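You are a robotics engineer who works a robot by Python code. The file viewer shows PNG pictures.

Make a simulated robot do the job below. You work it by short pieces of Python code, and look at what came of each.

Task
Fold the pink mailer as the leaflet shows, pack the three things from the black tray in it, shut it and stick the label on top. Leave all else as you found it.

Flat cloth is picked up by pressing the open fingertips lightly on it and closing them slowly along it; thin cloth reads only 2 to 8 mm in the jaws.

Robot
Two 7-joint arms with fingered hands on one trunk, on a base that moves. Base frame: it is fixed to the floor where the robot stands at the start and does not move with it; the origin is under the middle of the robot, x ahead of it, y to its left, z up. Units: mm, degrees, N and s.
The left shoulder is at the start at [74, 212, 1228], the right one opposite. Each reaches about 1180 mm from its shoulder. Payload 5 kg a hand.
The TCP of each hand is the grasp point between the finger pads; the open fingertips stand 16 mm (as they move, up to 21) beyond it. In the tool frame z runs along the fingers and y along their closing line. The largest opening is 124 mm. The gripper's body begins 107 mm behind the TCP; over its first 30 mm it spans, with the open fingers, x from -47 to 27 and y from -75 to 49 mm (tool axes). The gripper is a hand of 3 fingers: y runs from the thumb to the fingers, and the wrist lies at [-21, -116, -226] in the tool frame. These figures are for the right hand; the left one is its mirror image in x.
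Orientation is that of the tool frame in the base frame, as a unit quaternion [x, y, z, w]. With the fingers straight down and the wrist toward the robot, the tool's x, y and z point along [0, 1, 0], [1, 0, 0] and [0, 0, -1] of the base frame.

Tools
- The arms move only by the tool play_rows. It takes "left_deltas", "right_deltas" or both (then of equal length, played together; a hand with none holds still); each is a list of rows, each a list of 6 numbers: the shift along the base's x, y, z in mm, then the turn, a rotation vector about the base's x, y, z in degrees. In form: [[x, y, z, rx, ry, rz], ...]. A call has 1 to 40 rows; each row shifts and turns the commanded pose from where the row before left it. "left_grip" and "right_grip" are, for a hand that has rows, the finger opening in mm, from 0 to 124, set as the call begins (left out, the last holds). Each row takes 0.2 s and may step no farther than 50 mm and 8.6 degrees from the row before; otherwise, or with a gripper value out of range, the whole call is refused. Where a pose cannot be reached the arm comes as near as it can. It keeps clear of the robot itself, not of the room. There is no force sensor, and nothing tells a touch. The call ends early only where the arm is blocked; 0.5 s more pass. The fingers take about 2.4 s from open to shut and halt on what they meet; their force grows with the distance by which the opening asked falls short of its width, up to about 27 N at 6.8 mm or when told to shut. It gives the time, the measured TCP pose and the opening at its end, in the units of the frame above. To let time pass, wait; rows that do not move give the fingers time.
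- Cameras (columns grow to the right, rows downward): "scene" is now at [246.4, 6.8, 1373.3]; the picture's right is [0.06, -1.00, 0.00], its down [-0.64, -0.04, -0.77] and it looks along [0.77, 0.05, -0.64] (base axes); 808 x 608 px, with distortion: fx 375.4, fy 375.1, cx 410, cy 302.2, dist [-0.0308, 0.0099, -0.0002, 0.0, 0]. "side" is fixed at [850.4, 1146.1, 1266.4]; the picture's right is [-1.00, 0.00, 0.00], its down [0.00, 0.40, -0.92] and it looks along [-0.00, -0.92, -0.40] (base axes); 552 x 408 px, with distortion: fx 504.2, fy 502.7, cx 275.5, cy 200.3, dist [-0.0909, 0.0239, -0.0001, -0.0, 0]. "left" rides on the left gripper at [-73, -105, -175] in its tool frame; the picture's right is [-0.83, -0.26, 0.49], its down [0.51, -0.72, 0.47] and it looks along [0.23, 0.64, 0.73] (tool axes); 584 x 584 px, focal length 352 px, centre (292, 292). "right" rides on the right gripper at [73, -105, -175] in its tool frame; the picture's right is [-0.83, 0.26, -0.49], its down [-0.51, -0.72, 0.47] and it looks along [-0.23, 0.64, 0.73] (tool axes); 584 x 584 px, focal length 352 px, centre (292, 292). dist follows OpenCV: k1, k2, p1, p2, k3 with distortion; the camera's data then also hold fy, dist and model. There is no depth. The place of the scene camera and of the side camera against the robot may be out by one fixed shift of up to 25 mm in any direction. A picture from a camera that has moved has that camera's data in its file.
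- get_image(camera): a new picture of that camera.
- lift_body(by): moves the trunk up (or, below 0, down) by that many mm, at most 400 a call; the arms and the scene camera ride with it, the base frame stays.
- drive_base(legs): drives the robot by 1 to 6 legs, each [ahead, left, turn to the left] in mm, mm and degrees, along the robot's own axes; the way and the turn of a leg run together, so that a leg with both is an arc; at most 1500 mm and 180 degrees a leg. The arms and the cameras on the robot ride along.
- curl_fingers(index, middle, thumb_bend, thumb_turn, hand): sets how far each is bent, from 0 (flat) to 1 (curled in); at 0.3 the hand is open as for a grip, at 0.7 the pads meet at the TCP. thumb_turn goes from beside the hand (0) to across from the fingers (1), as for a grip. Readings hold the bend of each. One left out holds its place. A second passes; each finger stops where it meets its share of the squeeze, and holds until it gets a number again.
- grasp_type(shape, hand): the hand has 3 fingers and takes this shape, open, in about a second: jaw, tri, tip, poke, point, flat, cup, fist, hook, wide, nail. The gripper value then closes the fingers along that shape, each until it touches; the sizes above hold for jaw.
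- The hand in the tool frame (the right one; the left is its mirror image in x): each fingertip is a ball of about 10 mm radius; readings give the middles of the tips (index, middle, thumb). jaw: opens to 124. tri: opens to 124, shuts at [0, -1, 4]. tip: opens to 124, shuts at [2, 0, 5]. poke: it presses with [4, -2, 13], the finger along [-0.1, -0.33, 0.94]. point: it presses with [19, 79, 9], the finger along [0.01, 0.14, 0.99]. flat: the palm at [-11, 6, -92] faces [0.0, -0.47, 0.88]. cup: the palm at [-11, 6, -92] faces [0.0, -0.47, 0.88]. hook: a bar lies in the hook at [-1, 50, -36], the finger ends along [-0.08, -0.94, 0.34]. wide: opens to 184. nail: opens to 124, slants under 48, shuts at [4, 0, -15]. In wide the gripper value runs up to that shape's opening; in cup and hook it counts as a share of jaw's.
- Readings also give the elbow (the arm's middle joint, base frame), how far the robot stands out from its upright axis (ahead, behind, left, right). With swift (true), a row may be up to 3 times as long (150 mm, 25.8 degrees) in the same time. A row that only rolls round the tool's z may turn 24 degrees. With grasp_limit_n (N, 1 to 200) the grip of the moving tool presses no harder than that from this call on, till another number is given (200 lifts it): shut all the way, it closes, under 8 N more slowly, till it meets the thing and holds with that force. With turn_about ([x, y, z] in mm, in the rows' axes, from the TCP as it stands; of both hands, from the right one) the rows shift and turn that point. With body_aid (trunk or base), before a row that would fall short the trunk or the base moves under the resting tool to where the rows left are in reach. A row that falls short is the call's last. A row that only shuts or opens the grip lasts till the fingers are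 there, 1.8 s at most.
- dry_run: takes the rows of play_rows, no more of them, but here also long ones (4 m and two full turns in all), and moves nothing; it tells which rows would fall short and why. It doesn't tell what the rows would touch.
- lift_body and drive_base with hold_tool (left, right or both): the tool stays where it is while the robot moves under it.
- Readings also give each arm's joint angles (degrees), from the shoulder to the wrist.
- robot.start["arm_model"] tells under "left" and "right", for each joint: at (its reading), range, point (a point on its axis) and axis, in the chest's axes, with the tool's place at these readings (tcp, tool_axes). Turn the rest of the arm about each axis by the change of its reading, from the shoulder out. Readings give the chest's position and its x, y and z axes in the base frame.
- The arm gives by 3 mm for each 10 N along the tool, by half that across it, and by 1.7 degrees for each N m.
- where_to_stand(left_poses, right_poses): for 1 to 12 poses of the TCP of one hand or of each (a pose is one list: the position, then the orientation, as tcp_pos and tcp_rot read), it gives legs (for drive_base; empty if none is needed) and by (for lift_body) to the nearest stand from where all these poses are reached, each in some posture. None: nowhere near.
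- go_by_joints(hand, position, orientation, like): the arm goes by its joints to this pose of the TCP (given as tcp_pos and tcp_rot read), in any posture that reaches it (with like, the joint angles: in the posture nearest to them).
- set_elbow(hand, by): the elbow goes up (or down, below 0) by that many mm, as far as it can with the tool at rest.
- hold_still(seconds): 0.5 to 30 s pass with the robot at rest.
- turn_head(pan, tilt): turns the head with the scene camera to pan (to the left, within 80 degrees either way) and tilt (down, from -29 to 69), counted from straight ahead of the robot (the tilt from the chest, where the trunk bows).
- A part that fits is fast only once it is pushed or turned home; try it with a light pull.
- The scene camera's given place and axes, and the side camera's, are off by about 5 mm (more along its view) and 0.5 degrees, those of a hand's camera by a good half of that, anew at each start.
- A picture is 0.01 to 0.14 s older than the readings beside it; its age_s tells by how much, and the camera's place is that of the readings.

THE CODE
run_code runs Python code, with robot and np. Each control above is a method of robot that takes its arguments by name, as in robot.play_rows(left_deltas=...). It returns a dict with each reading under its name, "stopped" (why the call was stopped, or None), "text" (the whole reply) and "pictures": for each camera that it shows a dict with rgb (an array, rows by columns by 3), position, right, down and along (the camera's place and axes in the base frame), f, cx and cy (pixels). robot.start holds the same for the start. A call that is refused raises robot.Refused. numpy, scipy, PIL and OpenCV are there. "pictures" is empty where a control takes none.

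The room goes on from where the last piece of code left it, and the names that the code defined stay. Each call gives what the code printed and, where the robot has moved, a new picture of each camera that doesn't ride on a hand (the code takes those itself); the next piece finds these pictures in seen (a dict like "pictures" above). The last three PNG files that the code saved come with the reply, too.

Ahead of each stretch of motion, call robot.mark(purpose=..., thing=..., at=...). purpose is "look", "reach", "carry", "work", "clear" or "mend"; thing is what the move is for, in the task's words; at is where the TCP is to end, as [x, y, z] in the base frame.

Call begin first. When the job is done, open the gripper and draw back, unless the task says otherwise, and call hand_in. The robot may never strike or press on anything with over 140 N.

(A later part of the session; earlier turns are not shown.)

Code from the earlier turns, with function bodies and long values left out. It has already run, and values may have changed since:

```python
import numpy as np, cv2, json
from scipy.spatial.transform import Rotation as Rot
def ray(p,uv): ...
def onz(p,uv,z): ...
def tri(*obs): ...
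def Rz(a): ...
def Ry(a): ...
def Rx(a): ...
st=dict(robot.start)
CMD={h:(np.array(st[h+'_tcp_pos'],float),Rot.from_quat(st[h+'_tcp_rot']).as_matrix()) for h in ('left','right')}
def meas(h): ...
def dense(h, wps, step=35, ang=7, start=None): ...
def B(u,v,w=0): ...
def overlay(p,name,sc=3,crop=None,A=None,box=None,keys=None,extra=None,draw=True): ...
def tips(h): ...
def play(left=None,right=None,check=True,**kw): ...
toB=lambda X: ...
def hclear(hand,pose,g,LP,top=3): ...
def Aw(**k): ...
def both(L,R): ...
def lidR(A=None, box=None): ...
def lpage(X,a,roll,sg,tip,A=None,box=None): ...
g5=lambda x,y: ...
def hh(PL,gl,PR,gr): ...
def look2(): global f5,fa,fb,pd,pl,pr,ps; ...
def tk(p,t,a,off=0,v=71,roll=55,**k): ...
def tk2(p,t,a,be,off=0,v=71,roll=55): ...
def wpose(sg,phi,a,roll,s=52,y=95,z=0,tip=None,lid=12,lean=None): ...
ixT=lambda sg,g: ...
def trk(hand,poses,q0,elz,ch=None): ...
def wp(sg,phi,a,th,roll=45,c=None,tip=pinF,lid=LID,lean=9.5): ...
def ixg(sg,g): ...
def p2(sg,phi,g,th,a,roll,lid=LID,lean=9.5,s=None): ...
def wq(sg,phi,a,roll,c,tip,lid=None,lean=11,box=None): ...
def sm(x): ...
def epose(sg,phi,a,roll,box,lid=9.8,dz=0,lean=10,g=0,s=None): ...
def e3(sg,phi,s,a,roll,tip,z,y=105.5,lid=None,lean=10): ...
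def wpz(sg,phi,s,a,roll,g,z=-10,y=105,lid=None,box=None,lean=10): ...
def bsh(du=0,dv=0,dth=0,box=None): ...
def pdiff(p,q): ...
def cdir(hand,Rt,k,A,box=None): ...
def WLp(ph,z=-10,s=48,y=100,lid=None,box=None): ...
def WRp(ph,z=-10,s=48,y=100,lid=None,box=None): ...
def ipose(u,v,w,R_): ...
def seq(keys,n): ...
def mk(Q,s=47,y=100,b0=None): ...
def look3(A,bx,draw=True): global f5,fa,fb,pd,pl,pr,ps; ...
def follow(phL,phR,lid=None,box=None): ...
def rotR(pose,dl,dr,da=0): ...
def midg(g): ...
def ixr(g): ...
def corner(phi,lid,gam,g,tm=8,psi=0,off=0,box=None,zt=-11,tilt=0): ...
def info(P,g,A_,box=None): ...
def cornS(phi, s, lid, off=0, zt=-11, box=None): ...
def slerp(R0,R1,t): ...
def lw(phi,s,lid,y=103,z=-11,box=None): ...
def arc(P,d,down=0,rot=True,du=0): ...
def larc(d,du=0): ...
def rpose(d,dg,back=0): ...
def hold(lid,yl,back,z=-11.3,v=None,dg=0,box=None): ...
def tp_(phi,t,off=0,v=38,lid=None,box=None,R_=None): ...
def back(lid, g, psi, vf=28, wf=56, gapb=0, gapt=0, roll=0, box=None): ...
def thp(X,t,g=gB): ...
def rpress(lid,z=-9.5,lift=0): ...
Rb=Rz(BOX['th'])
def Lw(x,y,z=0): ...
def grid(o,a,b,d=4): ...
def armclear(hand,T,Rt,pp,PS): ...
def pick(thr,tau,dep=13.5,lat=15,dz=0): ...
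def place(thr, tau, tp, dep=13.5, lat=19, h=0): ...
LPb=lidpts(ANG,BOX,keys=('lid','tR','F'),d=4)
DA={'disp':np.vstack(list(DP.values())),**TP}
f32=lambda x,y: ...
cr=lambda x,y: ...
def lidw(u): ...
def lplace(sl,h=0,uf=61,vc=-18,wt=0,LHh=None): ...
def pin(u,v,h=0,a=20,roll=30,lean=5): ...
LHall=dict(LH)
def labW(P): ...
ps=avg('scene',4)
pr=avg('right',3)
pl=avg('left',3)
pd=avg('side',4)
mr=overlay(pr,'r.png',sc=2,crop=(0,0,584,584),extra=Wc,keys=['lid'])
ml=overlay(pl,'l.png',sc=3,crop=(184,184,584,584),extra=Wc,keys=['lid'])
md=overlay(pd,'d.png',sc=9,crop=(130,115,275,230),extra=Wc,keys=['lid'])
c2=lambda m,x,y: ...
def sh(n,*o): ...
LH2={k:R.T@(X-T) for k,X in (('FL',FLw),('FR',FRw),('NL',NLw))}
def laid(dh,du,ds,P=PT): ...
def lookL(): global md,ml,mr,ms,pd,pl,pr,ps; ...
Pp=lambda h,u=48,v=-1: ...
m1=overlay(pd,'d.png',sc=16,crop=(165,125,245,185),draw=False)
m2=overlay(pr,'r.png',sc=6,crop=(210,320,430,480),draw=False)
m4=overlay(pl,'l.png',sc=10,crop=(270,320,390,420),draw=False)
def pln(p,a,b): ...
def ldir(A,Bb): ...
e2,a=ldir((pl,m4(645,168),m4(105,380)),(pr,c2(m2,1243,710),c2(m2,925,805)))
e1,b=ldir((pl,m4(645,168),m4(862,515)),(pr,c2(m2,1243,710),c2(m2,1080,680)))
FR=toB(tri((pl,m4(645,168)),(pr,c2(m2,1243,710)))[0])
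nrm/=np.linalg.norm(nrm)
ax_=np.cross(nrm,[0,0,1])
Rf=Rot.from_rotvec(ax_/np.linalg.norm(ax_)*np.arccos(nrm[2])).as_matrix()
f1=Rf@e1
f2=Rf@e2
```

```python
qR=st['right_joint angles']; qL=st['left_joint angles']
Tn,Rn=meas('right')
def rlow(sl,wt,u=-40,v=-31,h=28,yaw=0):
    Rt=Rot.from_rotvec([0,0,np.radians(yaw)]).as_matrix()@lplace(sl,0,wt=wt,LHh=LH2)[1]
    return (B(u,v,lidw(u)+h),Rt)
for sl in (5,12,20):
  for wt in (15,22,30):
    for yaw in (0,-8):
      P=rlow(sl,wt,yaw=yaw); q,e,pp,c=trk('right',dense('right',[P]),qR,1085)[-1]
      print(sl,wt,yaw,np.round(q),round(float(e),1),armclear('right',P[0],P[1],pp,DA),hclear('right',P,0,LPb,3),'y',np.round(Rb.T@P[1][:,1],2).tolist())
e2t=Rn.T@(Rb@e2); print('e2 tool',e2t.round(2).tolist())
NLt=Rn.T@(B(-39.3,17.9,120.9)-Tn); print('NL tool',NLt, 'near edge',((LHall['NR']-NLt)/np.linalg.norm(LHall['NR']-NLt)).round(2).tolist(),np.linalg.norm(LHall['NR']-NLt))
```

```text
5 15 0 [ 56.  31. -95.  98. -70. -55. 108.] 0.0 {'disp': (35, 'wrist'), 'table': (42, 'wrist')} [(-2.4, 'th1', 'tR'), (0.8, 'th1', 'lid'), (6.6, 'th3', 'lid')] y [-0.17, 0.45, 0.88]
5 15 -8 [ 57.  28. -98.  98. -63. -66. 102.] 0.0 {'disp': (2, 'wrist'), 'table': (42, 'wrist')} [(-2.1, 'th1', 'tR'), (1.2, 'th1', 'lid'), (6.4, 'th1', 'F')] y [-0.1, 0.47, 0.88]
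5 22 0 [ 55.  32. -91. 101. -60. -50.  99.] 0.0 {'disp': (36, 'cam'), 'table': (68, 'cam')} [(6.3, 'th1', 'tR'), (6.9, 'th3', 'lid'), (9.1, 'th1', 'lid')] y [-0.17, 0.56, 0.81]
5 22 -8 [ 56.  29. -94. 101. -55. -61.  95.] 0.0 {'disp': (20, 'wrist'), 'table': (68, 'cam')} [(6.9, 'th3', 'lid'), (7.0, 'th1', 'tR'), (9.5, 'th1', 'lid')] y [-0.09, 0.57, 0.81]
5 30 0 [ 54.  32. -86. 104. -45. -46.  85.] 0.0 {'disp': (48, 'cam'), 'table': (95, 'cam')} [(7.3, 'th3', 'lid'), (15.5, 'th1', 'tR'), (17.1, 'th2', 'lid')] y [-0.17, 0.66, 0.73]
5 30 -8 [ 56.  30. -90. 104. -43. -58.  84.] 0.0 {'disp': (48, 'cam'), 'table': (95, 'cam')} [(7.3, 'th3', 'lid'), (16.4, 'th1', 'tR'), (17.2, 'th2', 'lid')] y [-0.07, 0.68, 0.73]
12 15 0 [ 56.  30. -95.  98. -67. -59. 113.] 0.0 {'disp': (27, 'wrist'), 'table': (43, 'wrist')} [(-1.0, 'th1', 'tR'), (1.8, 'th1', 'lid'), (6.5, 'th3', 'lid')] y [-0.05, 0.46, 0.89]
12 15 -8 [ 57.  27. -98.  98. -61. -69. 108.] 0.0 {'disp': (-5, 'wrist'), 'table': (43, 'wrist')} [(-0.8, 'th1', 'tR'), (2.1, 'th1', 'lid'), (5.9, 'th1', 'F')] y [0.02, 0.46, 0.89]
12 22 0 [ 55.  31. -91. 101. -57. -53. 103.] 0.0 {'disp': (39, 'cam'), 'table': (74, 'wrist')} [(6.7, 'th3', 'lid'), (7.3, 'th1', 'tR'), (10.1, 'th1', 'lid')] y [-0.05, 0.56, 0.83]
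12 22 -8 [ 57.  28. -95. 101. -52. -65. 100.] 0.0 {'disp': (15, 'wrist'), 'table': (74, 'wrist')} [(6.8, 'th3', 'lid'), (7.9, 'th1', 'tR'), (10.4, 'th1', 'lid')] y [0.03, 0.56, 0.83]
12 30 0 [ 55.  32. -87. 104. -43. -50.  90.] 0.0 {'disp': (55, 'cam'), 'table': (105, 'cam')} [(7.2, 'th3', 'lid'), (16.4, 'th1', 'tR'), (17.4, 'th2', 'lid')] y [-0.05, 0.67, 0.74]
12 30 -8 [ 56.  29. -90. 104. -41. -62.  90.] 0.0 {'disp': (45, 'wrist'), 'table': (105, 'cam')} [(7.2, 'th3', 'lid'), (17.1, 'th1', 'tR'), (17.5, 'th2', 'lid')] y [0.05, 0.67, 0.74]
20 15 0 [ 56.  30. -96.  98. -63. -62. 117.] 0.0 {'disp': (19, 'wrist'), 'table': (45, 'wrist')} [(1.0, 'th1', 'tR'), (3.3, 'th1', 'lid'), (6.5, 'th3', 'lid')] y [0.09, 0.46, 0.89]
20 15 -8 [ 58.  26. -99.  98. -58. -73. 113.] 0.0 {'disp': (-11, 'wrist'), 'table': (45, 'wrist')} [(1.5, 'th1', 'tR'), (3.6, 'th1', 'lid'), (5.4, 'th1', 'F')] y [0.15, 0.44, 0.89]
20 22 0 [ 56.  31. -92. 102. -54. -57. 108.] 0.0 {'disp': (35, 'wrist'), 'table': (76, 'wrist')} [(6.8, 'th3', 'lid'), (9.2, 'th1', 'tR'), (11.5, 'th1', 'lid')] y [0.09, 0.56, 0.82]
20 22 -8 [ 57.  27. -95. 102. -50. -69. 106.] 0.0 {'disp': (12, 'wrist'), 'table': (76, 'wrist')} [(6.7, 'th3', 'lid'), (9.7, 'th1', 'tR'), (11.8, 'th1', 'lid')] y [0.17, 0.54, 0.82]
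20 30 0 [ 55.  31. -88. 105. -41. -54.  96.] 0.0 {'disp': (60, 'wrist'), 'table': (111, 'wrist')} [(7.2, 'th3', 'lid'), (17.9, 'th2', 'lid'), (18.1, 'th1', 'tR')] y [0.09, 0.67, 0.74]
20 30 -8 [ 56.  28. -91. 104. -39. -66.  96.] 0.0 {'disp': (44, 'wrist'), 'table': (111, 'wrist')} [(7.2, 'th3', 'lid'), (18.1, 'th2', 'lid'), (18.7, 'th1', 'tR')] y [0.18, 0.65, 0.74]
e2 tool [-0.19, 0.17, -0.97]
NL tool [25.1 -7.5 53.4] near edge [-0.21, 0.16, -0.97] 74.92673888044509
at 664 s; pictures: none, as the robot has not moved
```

```python
e2t=np.array([-.2,.167,-.965]); e2t/=np.linalg.norm(e2t)
e1t=LH2['FL']-LH2['NL']; e1t-=e2t*(e1t@e2t); e1t/=np.linalg.norm(e1t)
FB=np.array([e1t,-e2t,np.cross(e1t,-e2t)]).T
def rB(t,sl,u=-43.5,v=-26,h=33,yaw=0): return (B(u,v,lidw(u)+h),Rb@Rz(yaw)@Rx(-t)@Ry(sl)@FB.T)
for t_,sl,h in((40,8,34),(44,8,33),(44,14,33),(48,10,32)):
    P=rB(t_,sl,h=h); path=dense('right',[(P[0],P[1],6)],ang=4)
    tr=trk('right',path,qR,1085)
    print(t_,sl,h,len(path),np.round(tr[-1][0]),[min(v[0] for v in armclear('right',a[0],a[1],x[2],DA).values()) for a,x in zip(path,tr)],[hclear('right',a,0,LPb,1)[0][0] for a in path],hclear('right',P,0,LPb,3))
P=rB(44,10)
for u in (10,25,35):
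  for a,roll in((5,45),(15,45),(0,50)):
    PL=pin(u,12,0,a,roll,0); q,e,pp,c=trk('left',dense('left',[PL]),qL,1266)[-1]
    print(u,a,roll,hh(PL,4,P,0),hh(PL,4,P,16),np.round(q),c,hclear('left',PL,4,LPb,3))
```

```text
40 8 34 9 [ 56.  31. -93. 100. -64. -54. 106.] [21, 23, 26, 28, 30, 32, 33, 35, 36] [19.3, 17.7, 16.1, 14.5, 13.1, 11.9, 10.9, 10.1, 9.5] [(9.5, 'th1', 'tR'), (10.9, 'th1', 'lid'), (12.6, 'th3', 'lid')]
44 8 33 10 [ 55.  31. -91. 101. -58. -51. 100.] [21, 24, 27, 30, 32, 35, 38, 40, 42, 41] [19.9, 18.8, 17.8, 16.7, 15.8, 15.0, 14.4, 13.9, 13.6, 11.8] [(11.8, 'th3', 'lid'), (13.5, 'th1', 'tR'), (14.7, 'th1', 'lid')]
44 14 33 9 [ 56.  30. -92. 102. -54. -57. 102.] [20, 21, 23, 24, 26, 28, 30, 32, 34] [20.1, 19.0, 18.0, 17.0, 16.2, 15.7, 15.3, 14.7, 11.7] [(11.7, 'th3', 'lid'), (14.3, 'th1', 'tR'), (15.5, 'th1', 'lid')]
48 10 32 10 [ 55.  31. -89. 103. -50. -51.  94.] [21, 24, 28, 31, 34, 38, 41, 45, 48, 48] [20.4, 19.8, 19.1, 18.5, 18.0, 17.6, 17.4, 16.3, 13.7, 11.0] [(11.0, 'th3', 'lid'), (17.7, 'th1', 'tR'), (18.7, 'th1', 'lid')]
10 5 45 (9, 'th3', 'mid3') (9, 'th3', 'mid3') [  85.   30. -109.   56.  -21.   59.  135.] {'leaf': (113, 'upper'), 'shelf': (87, 'bulb')} [(0.6, 'mid3', 'lid'), (12.4, 'th3', 'lid'), (14.4, 'mid2', 'lid')]
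10 15 45 (6, 'th3', 'mid3') (5, 'th2', 'mid3') [  84.   35. -107.   66.  -23.   47.  142.] {'leaf': (111, 'upper'), 'shelf': (100, 'bulb')} [(0.6, 'mid3', 'lid'), (12.2, 'th3', 'lid'), (14.5, 'mid2', 'lid')]
10 0 50 (10, 'th3', 'mid3') (11, 'th3', 'mid3') [  86.   24. -117.   45.   -9.   70.  129.] {'leaf': (115, 'upper'), 'shelf': (87, 'bulb')} [(0.7, 'mid3', 'lid'), (12.9, 'mid2', 'lid'), (13.3, 'th3', 'lid')]
25 5 45 (18, 'th3', 'mid3') (17, 'th2', 'mid3') [  85.   28. -110.   55.  -20.   59.  135.] {'leaf': (114, 'upper'), 'shelf': (84, 'bulb')} [(0.6, 'mid3', 'lid'), (12.4, 'th3', 'lid'), (14.5, 'mid2', 'lid')]
25 15 45 (15, 'th2', 'mid3') (12, 'th2', 'mid3') [  84.   34. -107.   64.  -23.   47.  142.] {'leaf': (111, 'upper'), 'shelf': (96, 'bulb')} [(0.5, 'mid3', 'lid'), (12.2, 'th3', 'lid'), (14.5, 'mid2', 'lid')]
25 0 50 (19, 'th3', 'mid3') (20, 'th3', 'mid3') [  86.   22. -119.   43.   -7.   71.  129.] {'leaf': (115, 'upper'), 'shelf': (86, 'bulb')} [(0.6, 'mid3', 'lid'), (12.9, 'mid2', 'lid'), (13.2, 'th3', 'lid')]
35 5 45 (26, 'th2', 'mid3') (23, 'th2', 'mid3') [  85.   27. -110.   53.  -19.   59.  135.] {'leaf': (114, 'upper'), 'shelf': (83, 'bulb')} [(0.7, 'mid3', 'lid'), (12.4, 'th3', 'lid'), (14.4, 'mid2', 'lid')]
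35 15 45 (22, 'th2', 'mid3') (18, 'th2', 'mid3') [  84.   32. -108.   63.  -22.   47.  142.] {'leaf': (112, 'upper'), 'shelf': (94, 'bulb')} [(0.7, 'mid3', 'lid'), (12.3, 'th3', 'lid'), (14.5, 'mid2', 'lid')]
35 0 50 (27, 'th3', 'mid3') (27, 'th2', 'mid3') [  86.   20. -120.   41.   -5.   71.  128.] {'leaf': (115, 'upper'), 'shelf': (85, 'bulb')} [(0.8, 'mid3', 'lid'), (13.0, 'mid2', 'lid'), (13.3, 'th3', 'lid')]
at 664 s; pictures: none, as the robot has not moved
```

```python
PB=rB(44,10,h=33); PBc=(PB[0]-np.array([0,-1.2,0]),PB[1])
pathR=dense('right',[(PBc[0],PBc[1],6)],ang=4)
pathL=dense('left',[(Pp(16,u=50,v=10)[0],None,9),(Pp(26,u=46,v=32)[0],None,12),(Pp(30,u=42,v=62)[0],None,10)])
pathL,pathR=both(pathL,pathR)
print(len(pathL),min(hh(a,4,b,0) for a,b in zip(pathL,pathR)))
robot.mark(purpose='mend',thing='label',at=np.round(PB[0]).tolist())
r=play(left=pathL,right=pathR)
print(st['right_fingertips'])
lookL()
```

```text
9 (23, 'th2', 'mid3')
left tcp [1075.8   97.   951.1] err [-0.9 -0.3 -1.4] [-0.   0.3 -0. ] grip 2.3 elbow [747.0, 383.2, 1265.7] q [85.4, 22.4, -108.0, 40.4, -19.2, 68.2, 135.0]
right tcp [967.9 120.6 926.4] err [-0.5 -1.6 -0.1] [ 0.2 -0.   0. ] grip 0.3 elbow [657.5, -400.9, 1121.5] q [63.2, 30.1, -101.3, 101.6, -54.2, -59.3, 105.8]
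[[8.1, 8.1, 4.2], [-14.2, 6.9, 5.1], [0.5, -8.6, 2.6]]
d.png crop (125, 95, 375, 230) sc 7
r.png crop (100, 284, 560, 584) sc 3
l.png crop (224, 264, 584, 584) sc 3.5
at 667 s; pictures: scene, side, d.png, r.png, l.png
```

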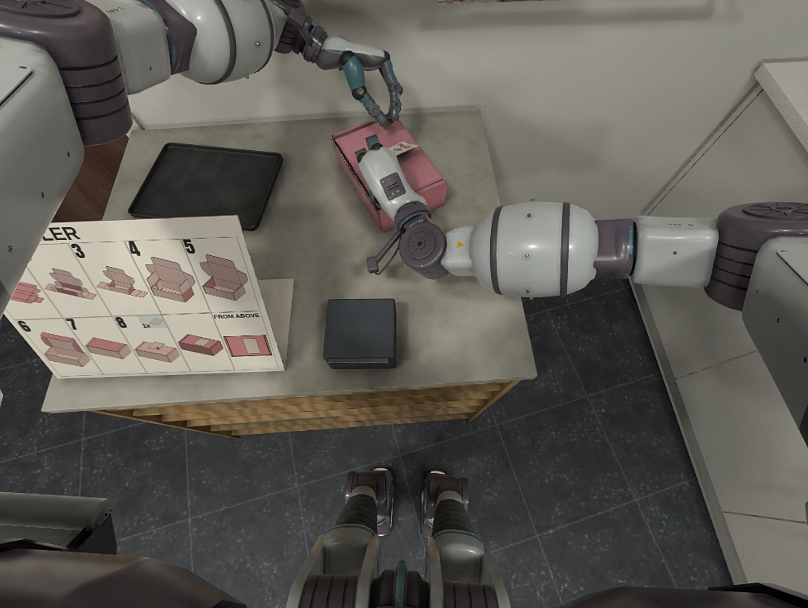

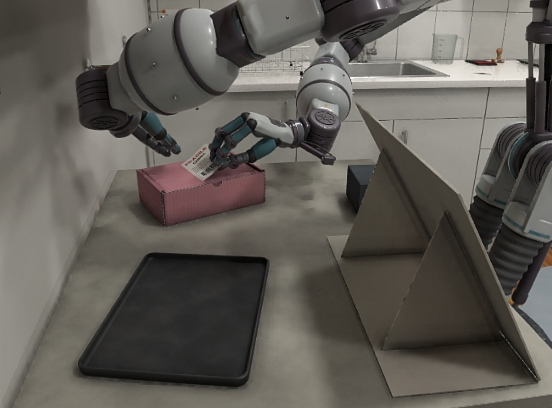

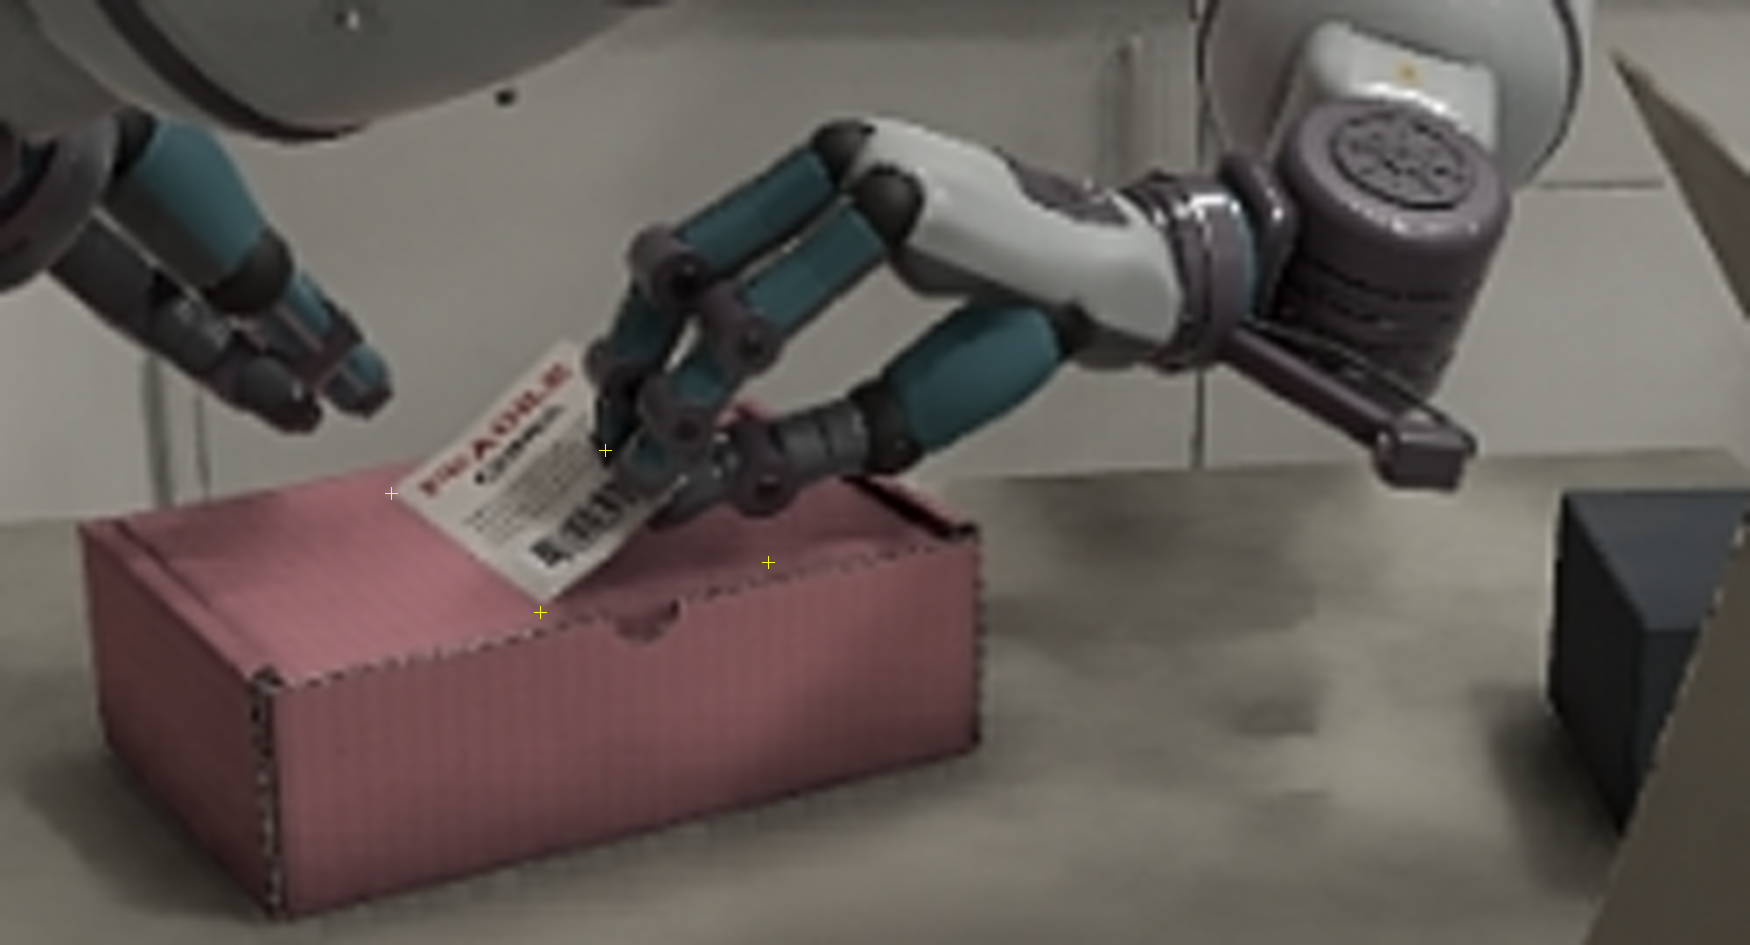

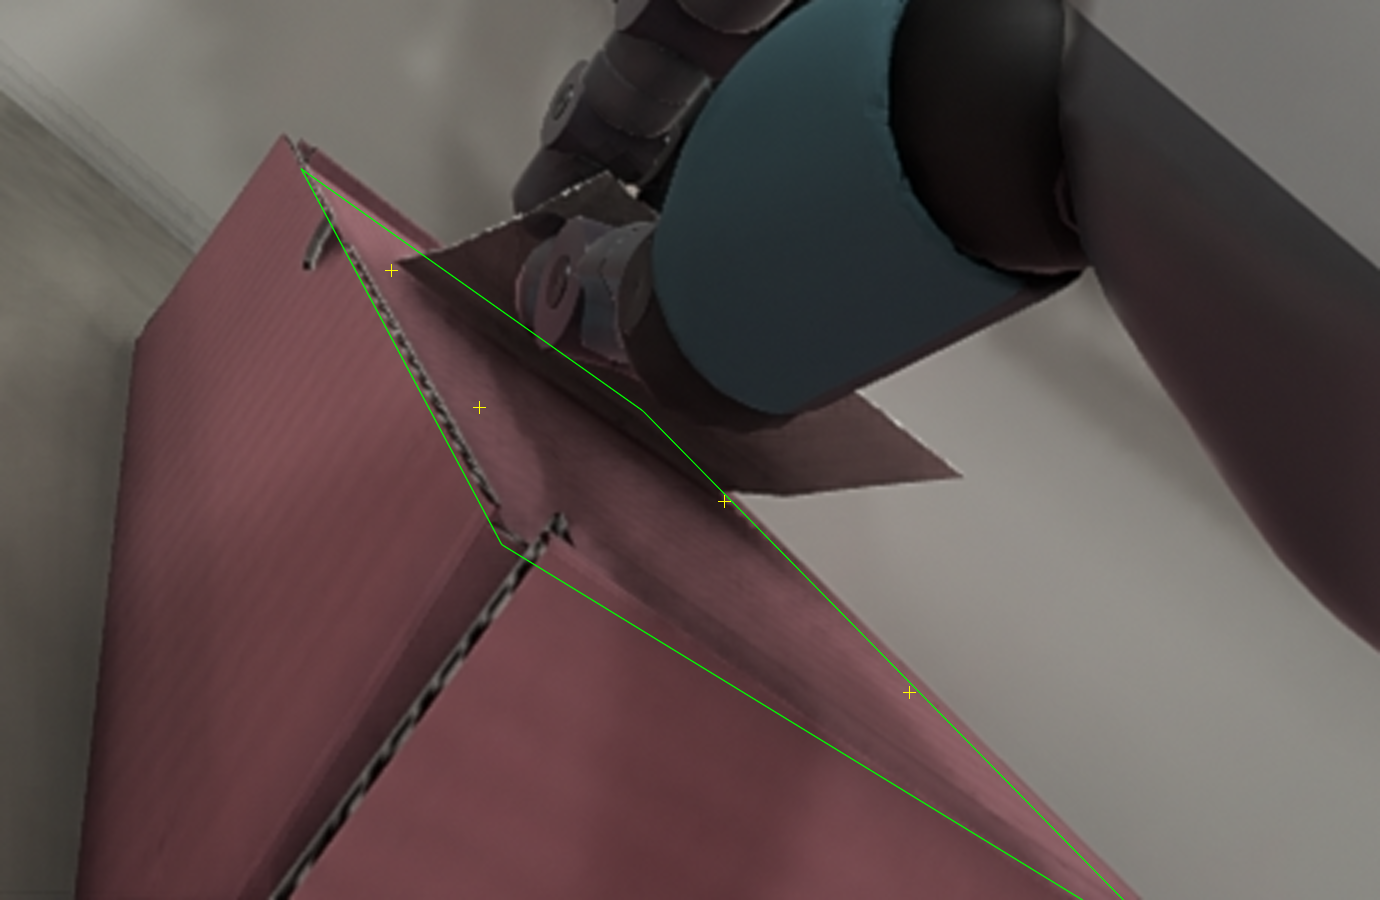

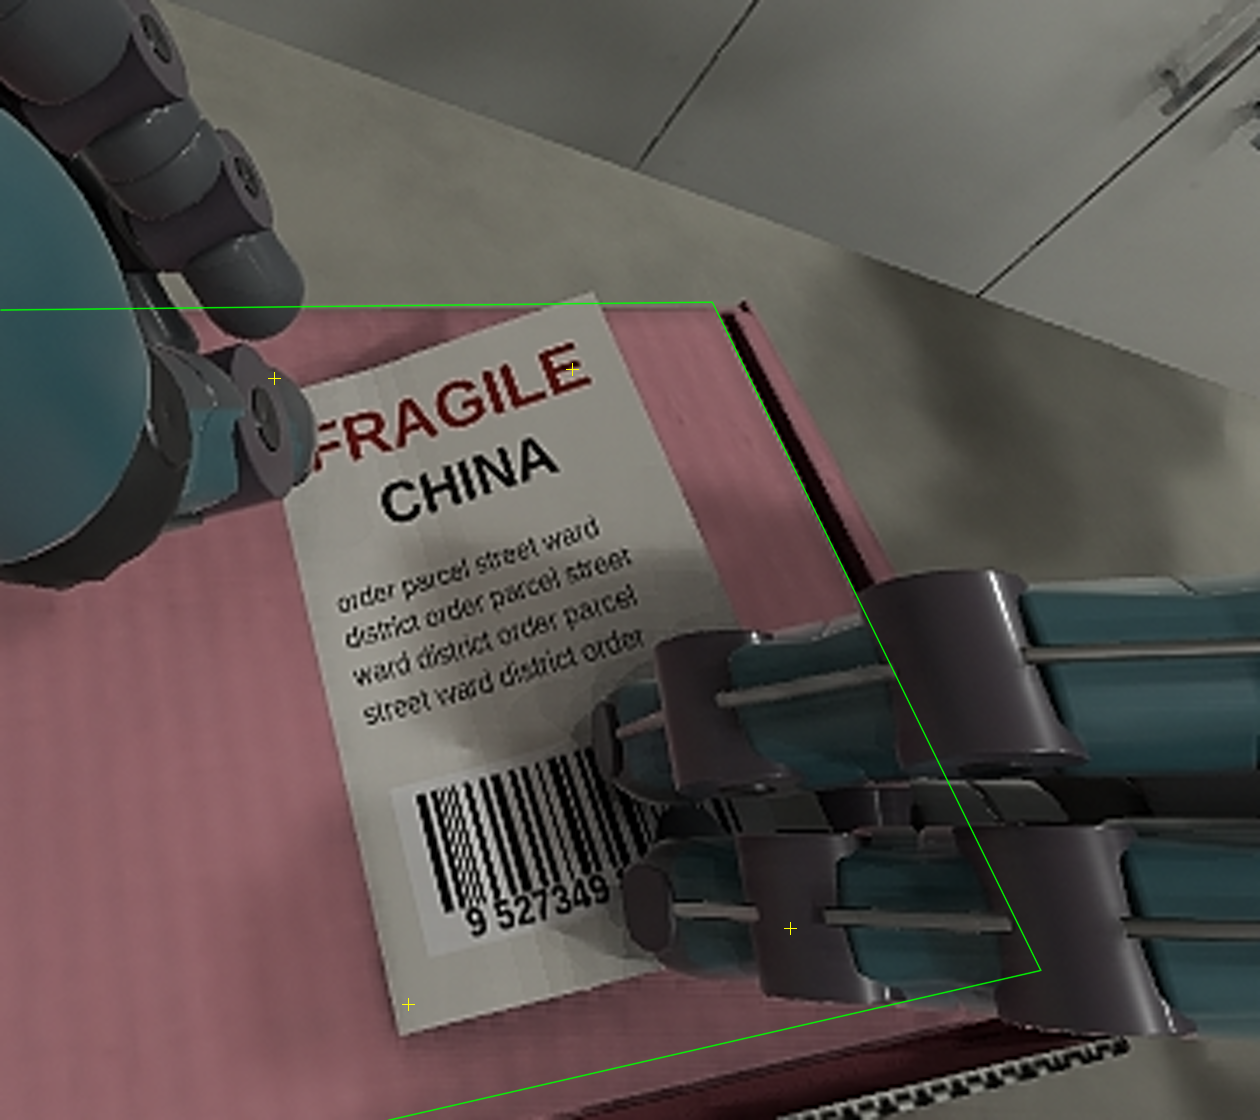

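```python
def onlid(p,uv,dz=.7):
    w=74
    for i in range(3): X=toB(onz(p,uv,821.6+w)); w=lidw(X[0])+dz
    return np.round(X,1)
print('left edge',onlid(pl,ml(400,1036)),onlid(pl,ml(285,510)),onlid(pl,ml(345,785)))
print('back edge',onlid(pl,ml(310,311)),onlid(pl,ml(720,310)))
print('front edge',onlid(pl,ml(560,1113)),onlid(pl,ml(990,1021)))
print('right lid edge',onlid(pl,ml(722,318)),onlid(pl,ml(858,590)))
sh('NL',(pl,ml(400,1036)),(pr,c2(mr,397,262)))
sh('FR',(pl,ml(592,292)),(pr,c2(mr,963,476)))
print('side',onlid(pd,md(399,497),2),onlid(pd,md(544,602),2))
full=overlay(pl,'l.png',sc=2.2,crop=(0,200,584,584),keys=['lid'])
print(np.round([toB(x) for x in tips('right')],1))
```

```text
left edge [-60.4  24.4  72.1] [28.1 25.7 75. ] [-23.6  24.9  73.3]
back edge [76.   9.4 76.6] [  74.7 -106.2   76.6]
front edge [-74.1   0.1  71.6] [-75.5 -88.6  71.6]
right lid edge [  72.3 -105.6   76.5] [   1.  -106.1   74.1]
NL [-59.7  24.9  74.2] [0.9, 0.9]
FR [ 53.7 -38.3 116.9] [1.0, 1.0]
side [49.6 22.4 77. ] [-53.9  19.   73.6]
l.png crop (0, 200, 584, 584) sc 2.2
[[-51.1 -17.7 107.9]
 [-29.  -20.2 110.1]
 [-42.8 -29.3  96.2]]
at 667 s; pictures: l.png
```

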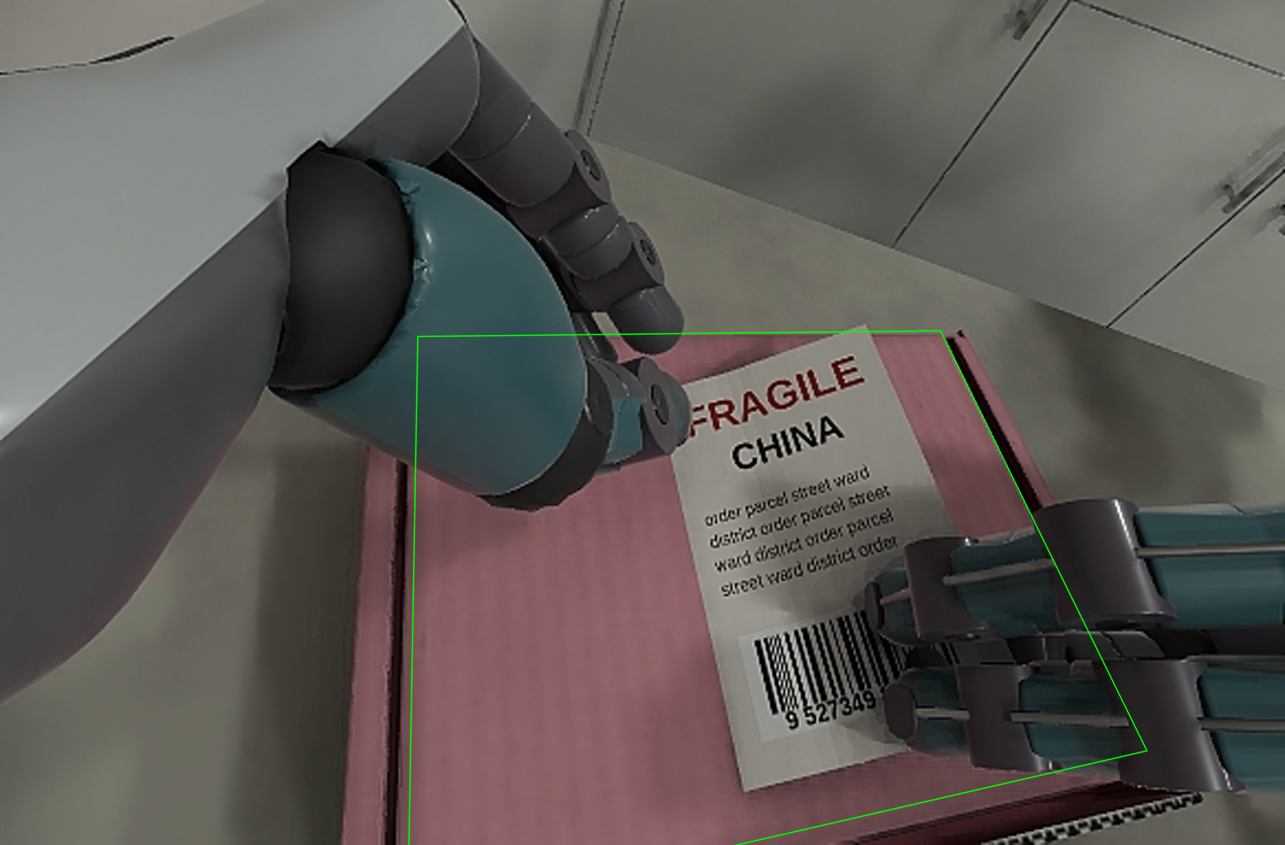

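```python
errL=np.array([-.3,-.5,-.5])
Pp=lambda h,u=25,v=10:(lambda P:(P[0]-errL,P[1]))(pin(u,v,h,5,45,0))
pathL=dense('left',[(Pp(27,u=31,v=32)[0],None,16),(Pp(18,u=26,v=14)[0],None,11),(Pp(10)[0],None,5),(Pp(2.5)[0],None,4)])
R0=CMD['right']; n=len(pathL)
pathR=[(R0[0]+Rb@np.array([2.5*min(1,(i+1)/3),-2.5*min(1,(i+1)/3),-3*np.clip((i+1-(n-3))/3,0,1)]),R0[1]) for i in range(n)]
print(n,[hh(a,3,b,0)[0] for a,b in zip(pathL,pathR)],hclear('right',pathR[-1],0,LPb,2))
robot.mark(purpose='reach',thing='label',at=np.round(pathL[-1][0]).tolist())
r=play(left=pathL,right=pathR)
print(np.round([toB(x) for x in tips('left')],1))
lookL()
```

```text
9 [55, 45, 34, 25, 17, 16, 15, 15, 16] [(8.7, 'th3', 'lid'), (10.3, 'th1', 'tR')]
left tcp [1021.4   85.4  924.7] err [-1.4 -0.7  1. ] [0.1 0.2 0. ] grip 2.3 elbow [725.9, 433.2, 1267.5] q [85.0, 28.9, -108.9, 55.8, -20.9, 58.5, 136.1]
right tcp [967.8 117.6 922.7] err [ 0.2 -1.2 -0.8] [ 0.4  0.  -0. ] grip 0.3 elbow [654.5, -402.8, 1124.4] q [62.9, 30.4, -101.2, 101.3, -54.8, -59.0, 106.4]
[[ 26.9  -8.5 104.8]
 [ 24.4   8.6  89.5]
 [  2.3  -4.7 101. ]]
d.png crop (125, 95, 375, 230) sc 7
r.png crop (100, 284, 560, 584) sc 3
l.png crop (224, 264, 584, 584) sc 3.5
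at 669 s; pictures: scene, side, d.png, r.png, l.png
```

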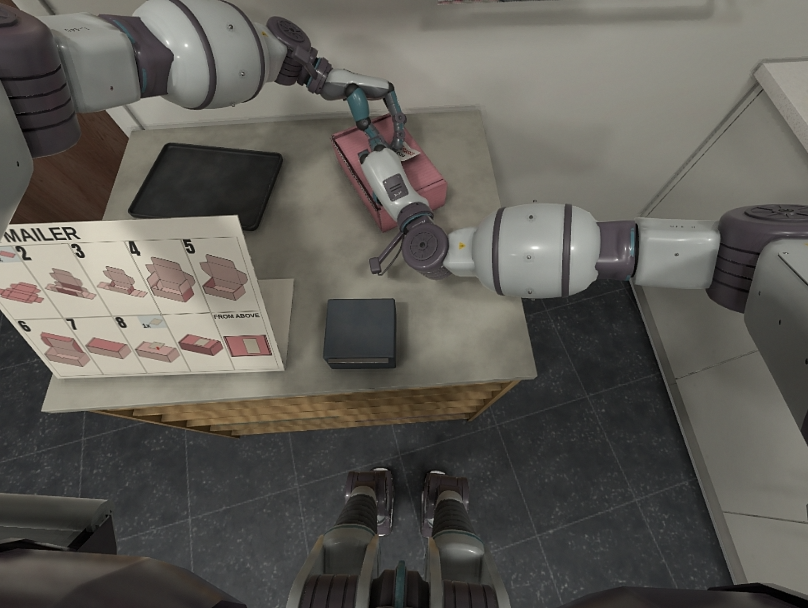

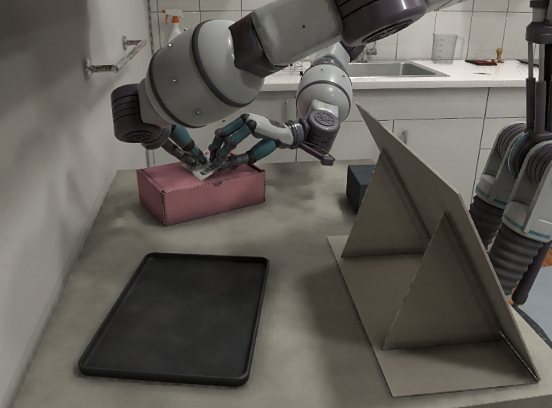

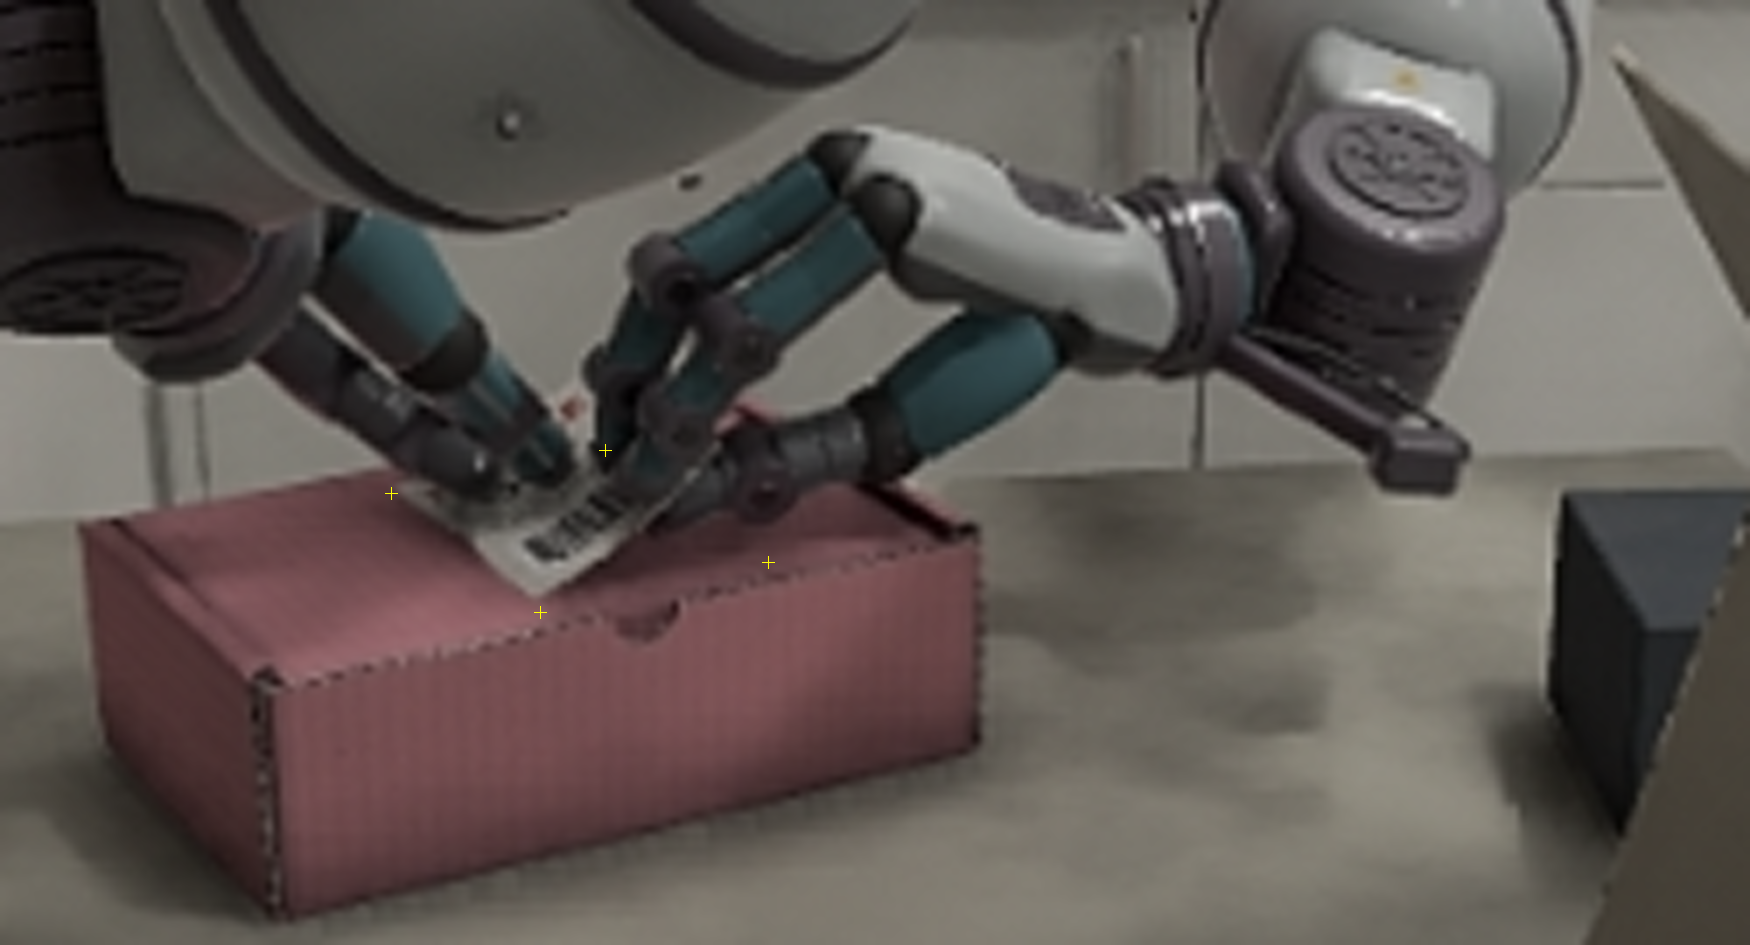

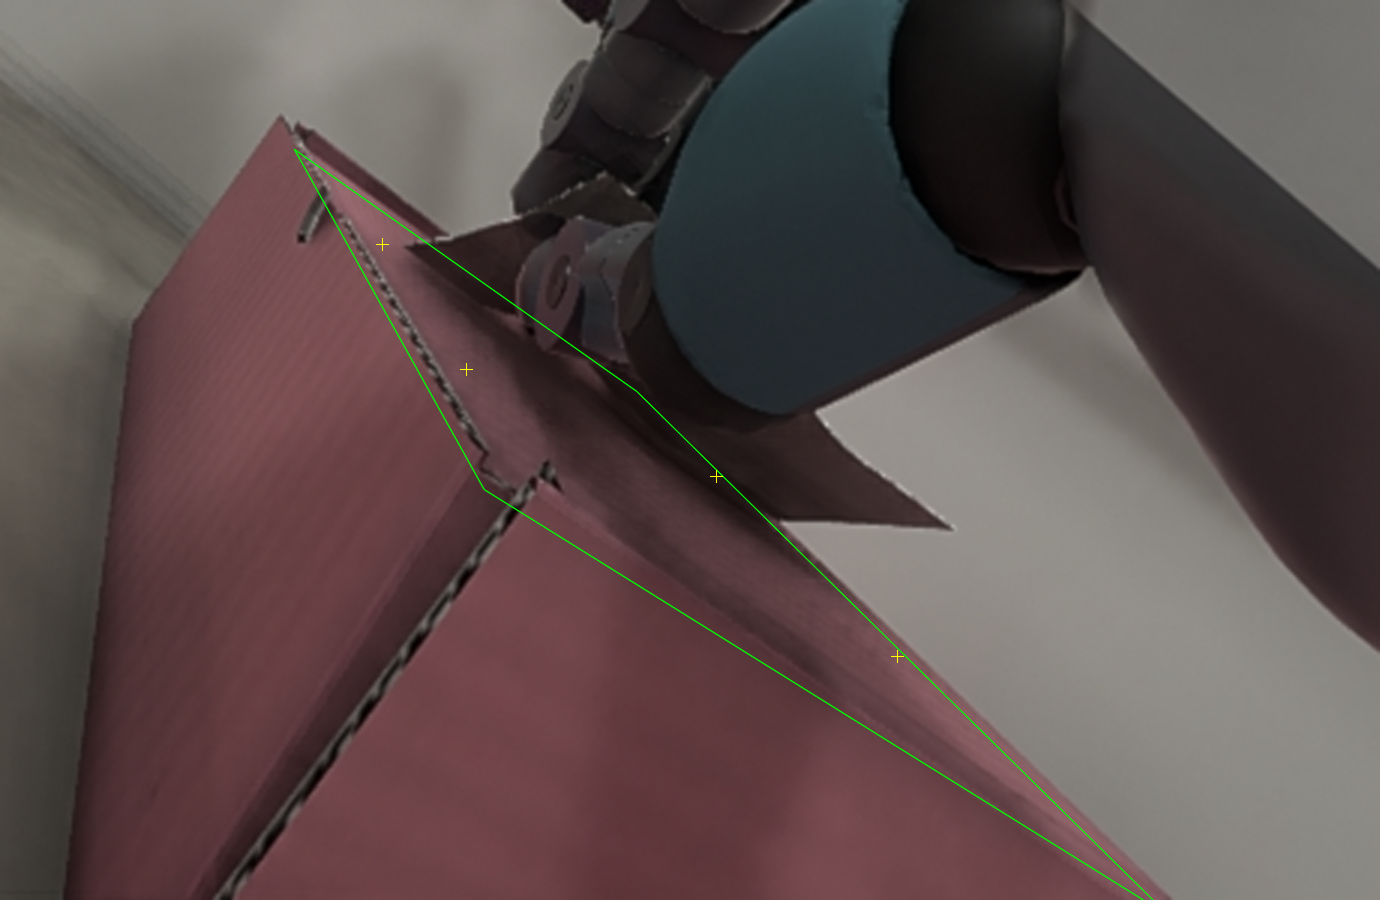

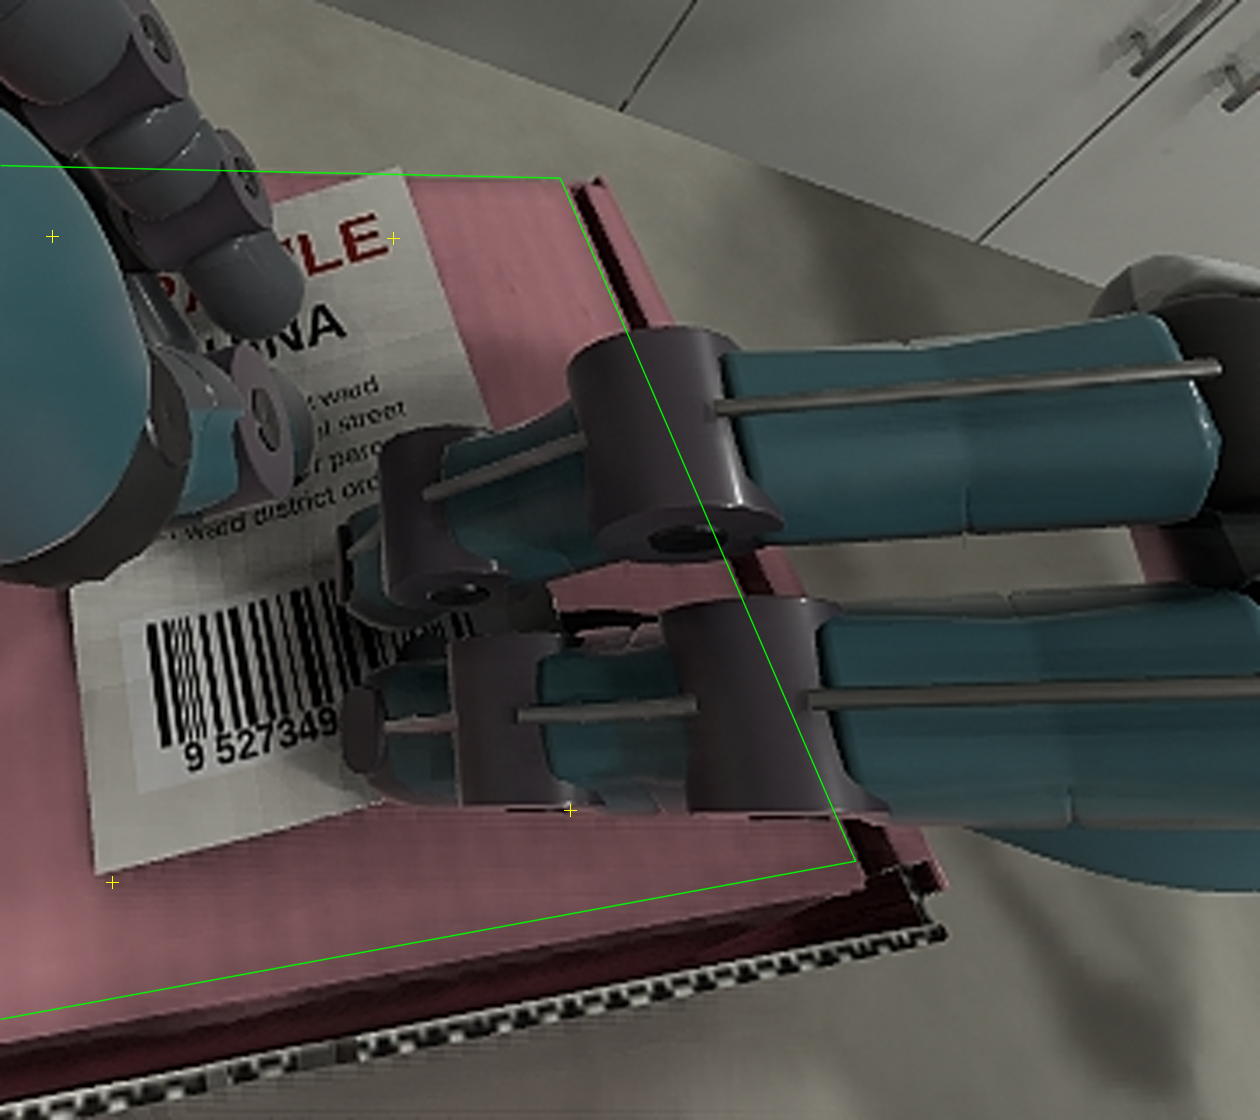

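```python
print('left edge',onlid(pl,ml(97,874),2),onlid(pl,ml(73,592),1.5),'front',onlid(pl,ml(100,1030)),onlid(pl,ml(860,888)))
L0=CMD['left']; R0=CMD['right']
pathL=[(L0[0]+[0,0,-d],L0[1]) for d in (2.5,5,7.5)]
pathR=[(R0[0]+[0,0,-d],R0[1]) for d in (.5,1,1)]
robot.mark(purpose='work',thing='label',at=np.round(pathL[-1][0]).tolist())
r=play(left=pathL,right=pathR)
print(np.round([toB(x) for x in tips('left')],1),st['left_fingertips'])
lookL()
```

```text
left edge [-55.7  24.1  73.5] [-14.7  23.9  74.4] front [-73.7  25.3  71.6] [ -74.2 -103.8   71.6]
left tcp [1022.4   84.5  922. ] err [-0.4 -1.6  5.8] [-0.3  0.  -0. ] grip 2.5 elbow [722.7, 431.0, 1262.5] q [84.4, 28.5, -108.5, 54.9, -20.6, 58.8, 135.5]
right tcp [967.3 117.6 922.3] err [-0.3 -1.2 -0.2] [0.3 0.  0.1] grip 0.3 elbow [654.5, -402.8, 1124.4] q [62.8, 30.4, -101.2, 101.2, -54.8, -58.9, 106.5]
[[ 28.2  -8.1 102.2]
 [ 25.3   8.9  87.1]
 [  3.4  -3.6  97.9]] [[-8.0, 11.3, 5.6], [14.9, 9.9, 4.0], [-0.4, -13.0, 3.8]]
d.png crop (125, 95, 375, 230) sc 7
r.png crop (100, 284, 560, 584) sc 3
l.png crop (224, 264, 584, 584) sc 3.5
at 670 s; pictures: scene, side, d.png, r.png, l.png
```

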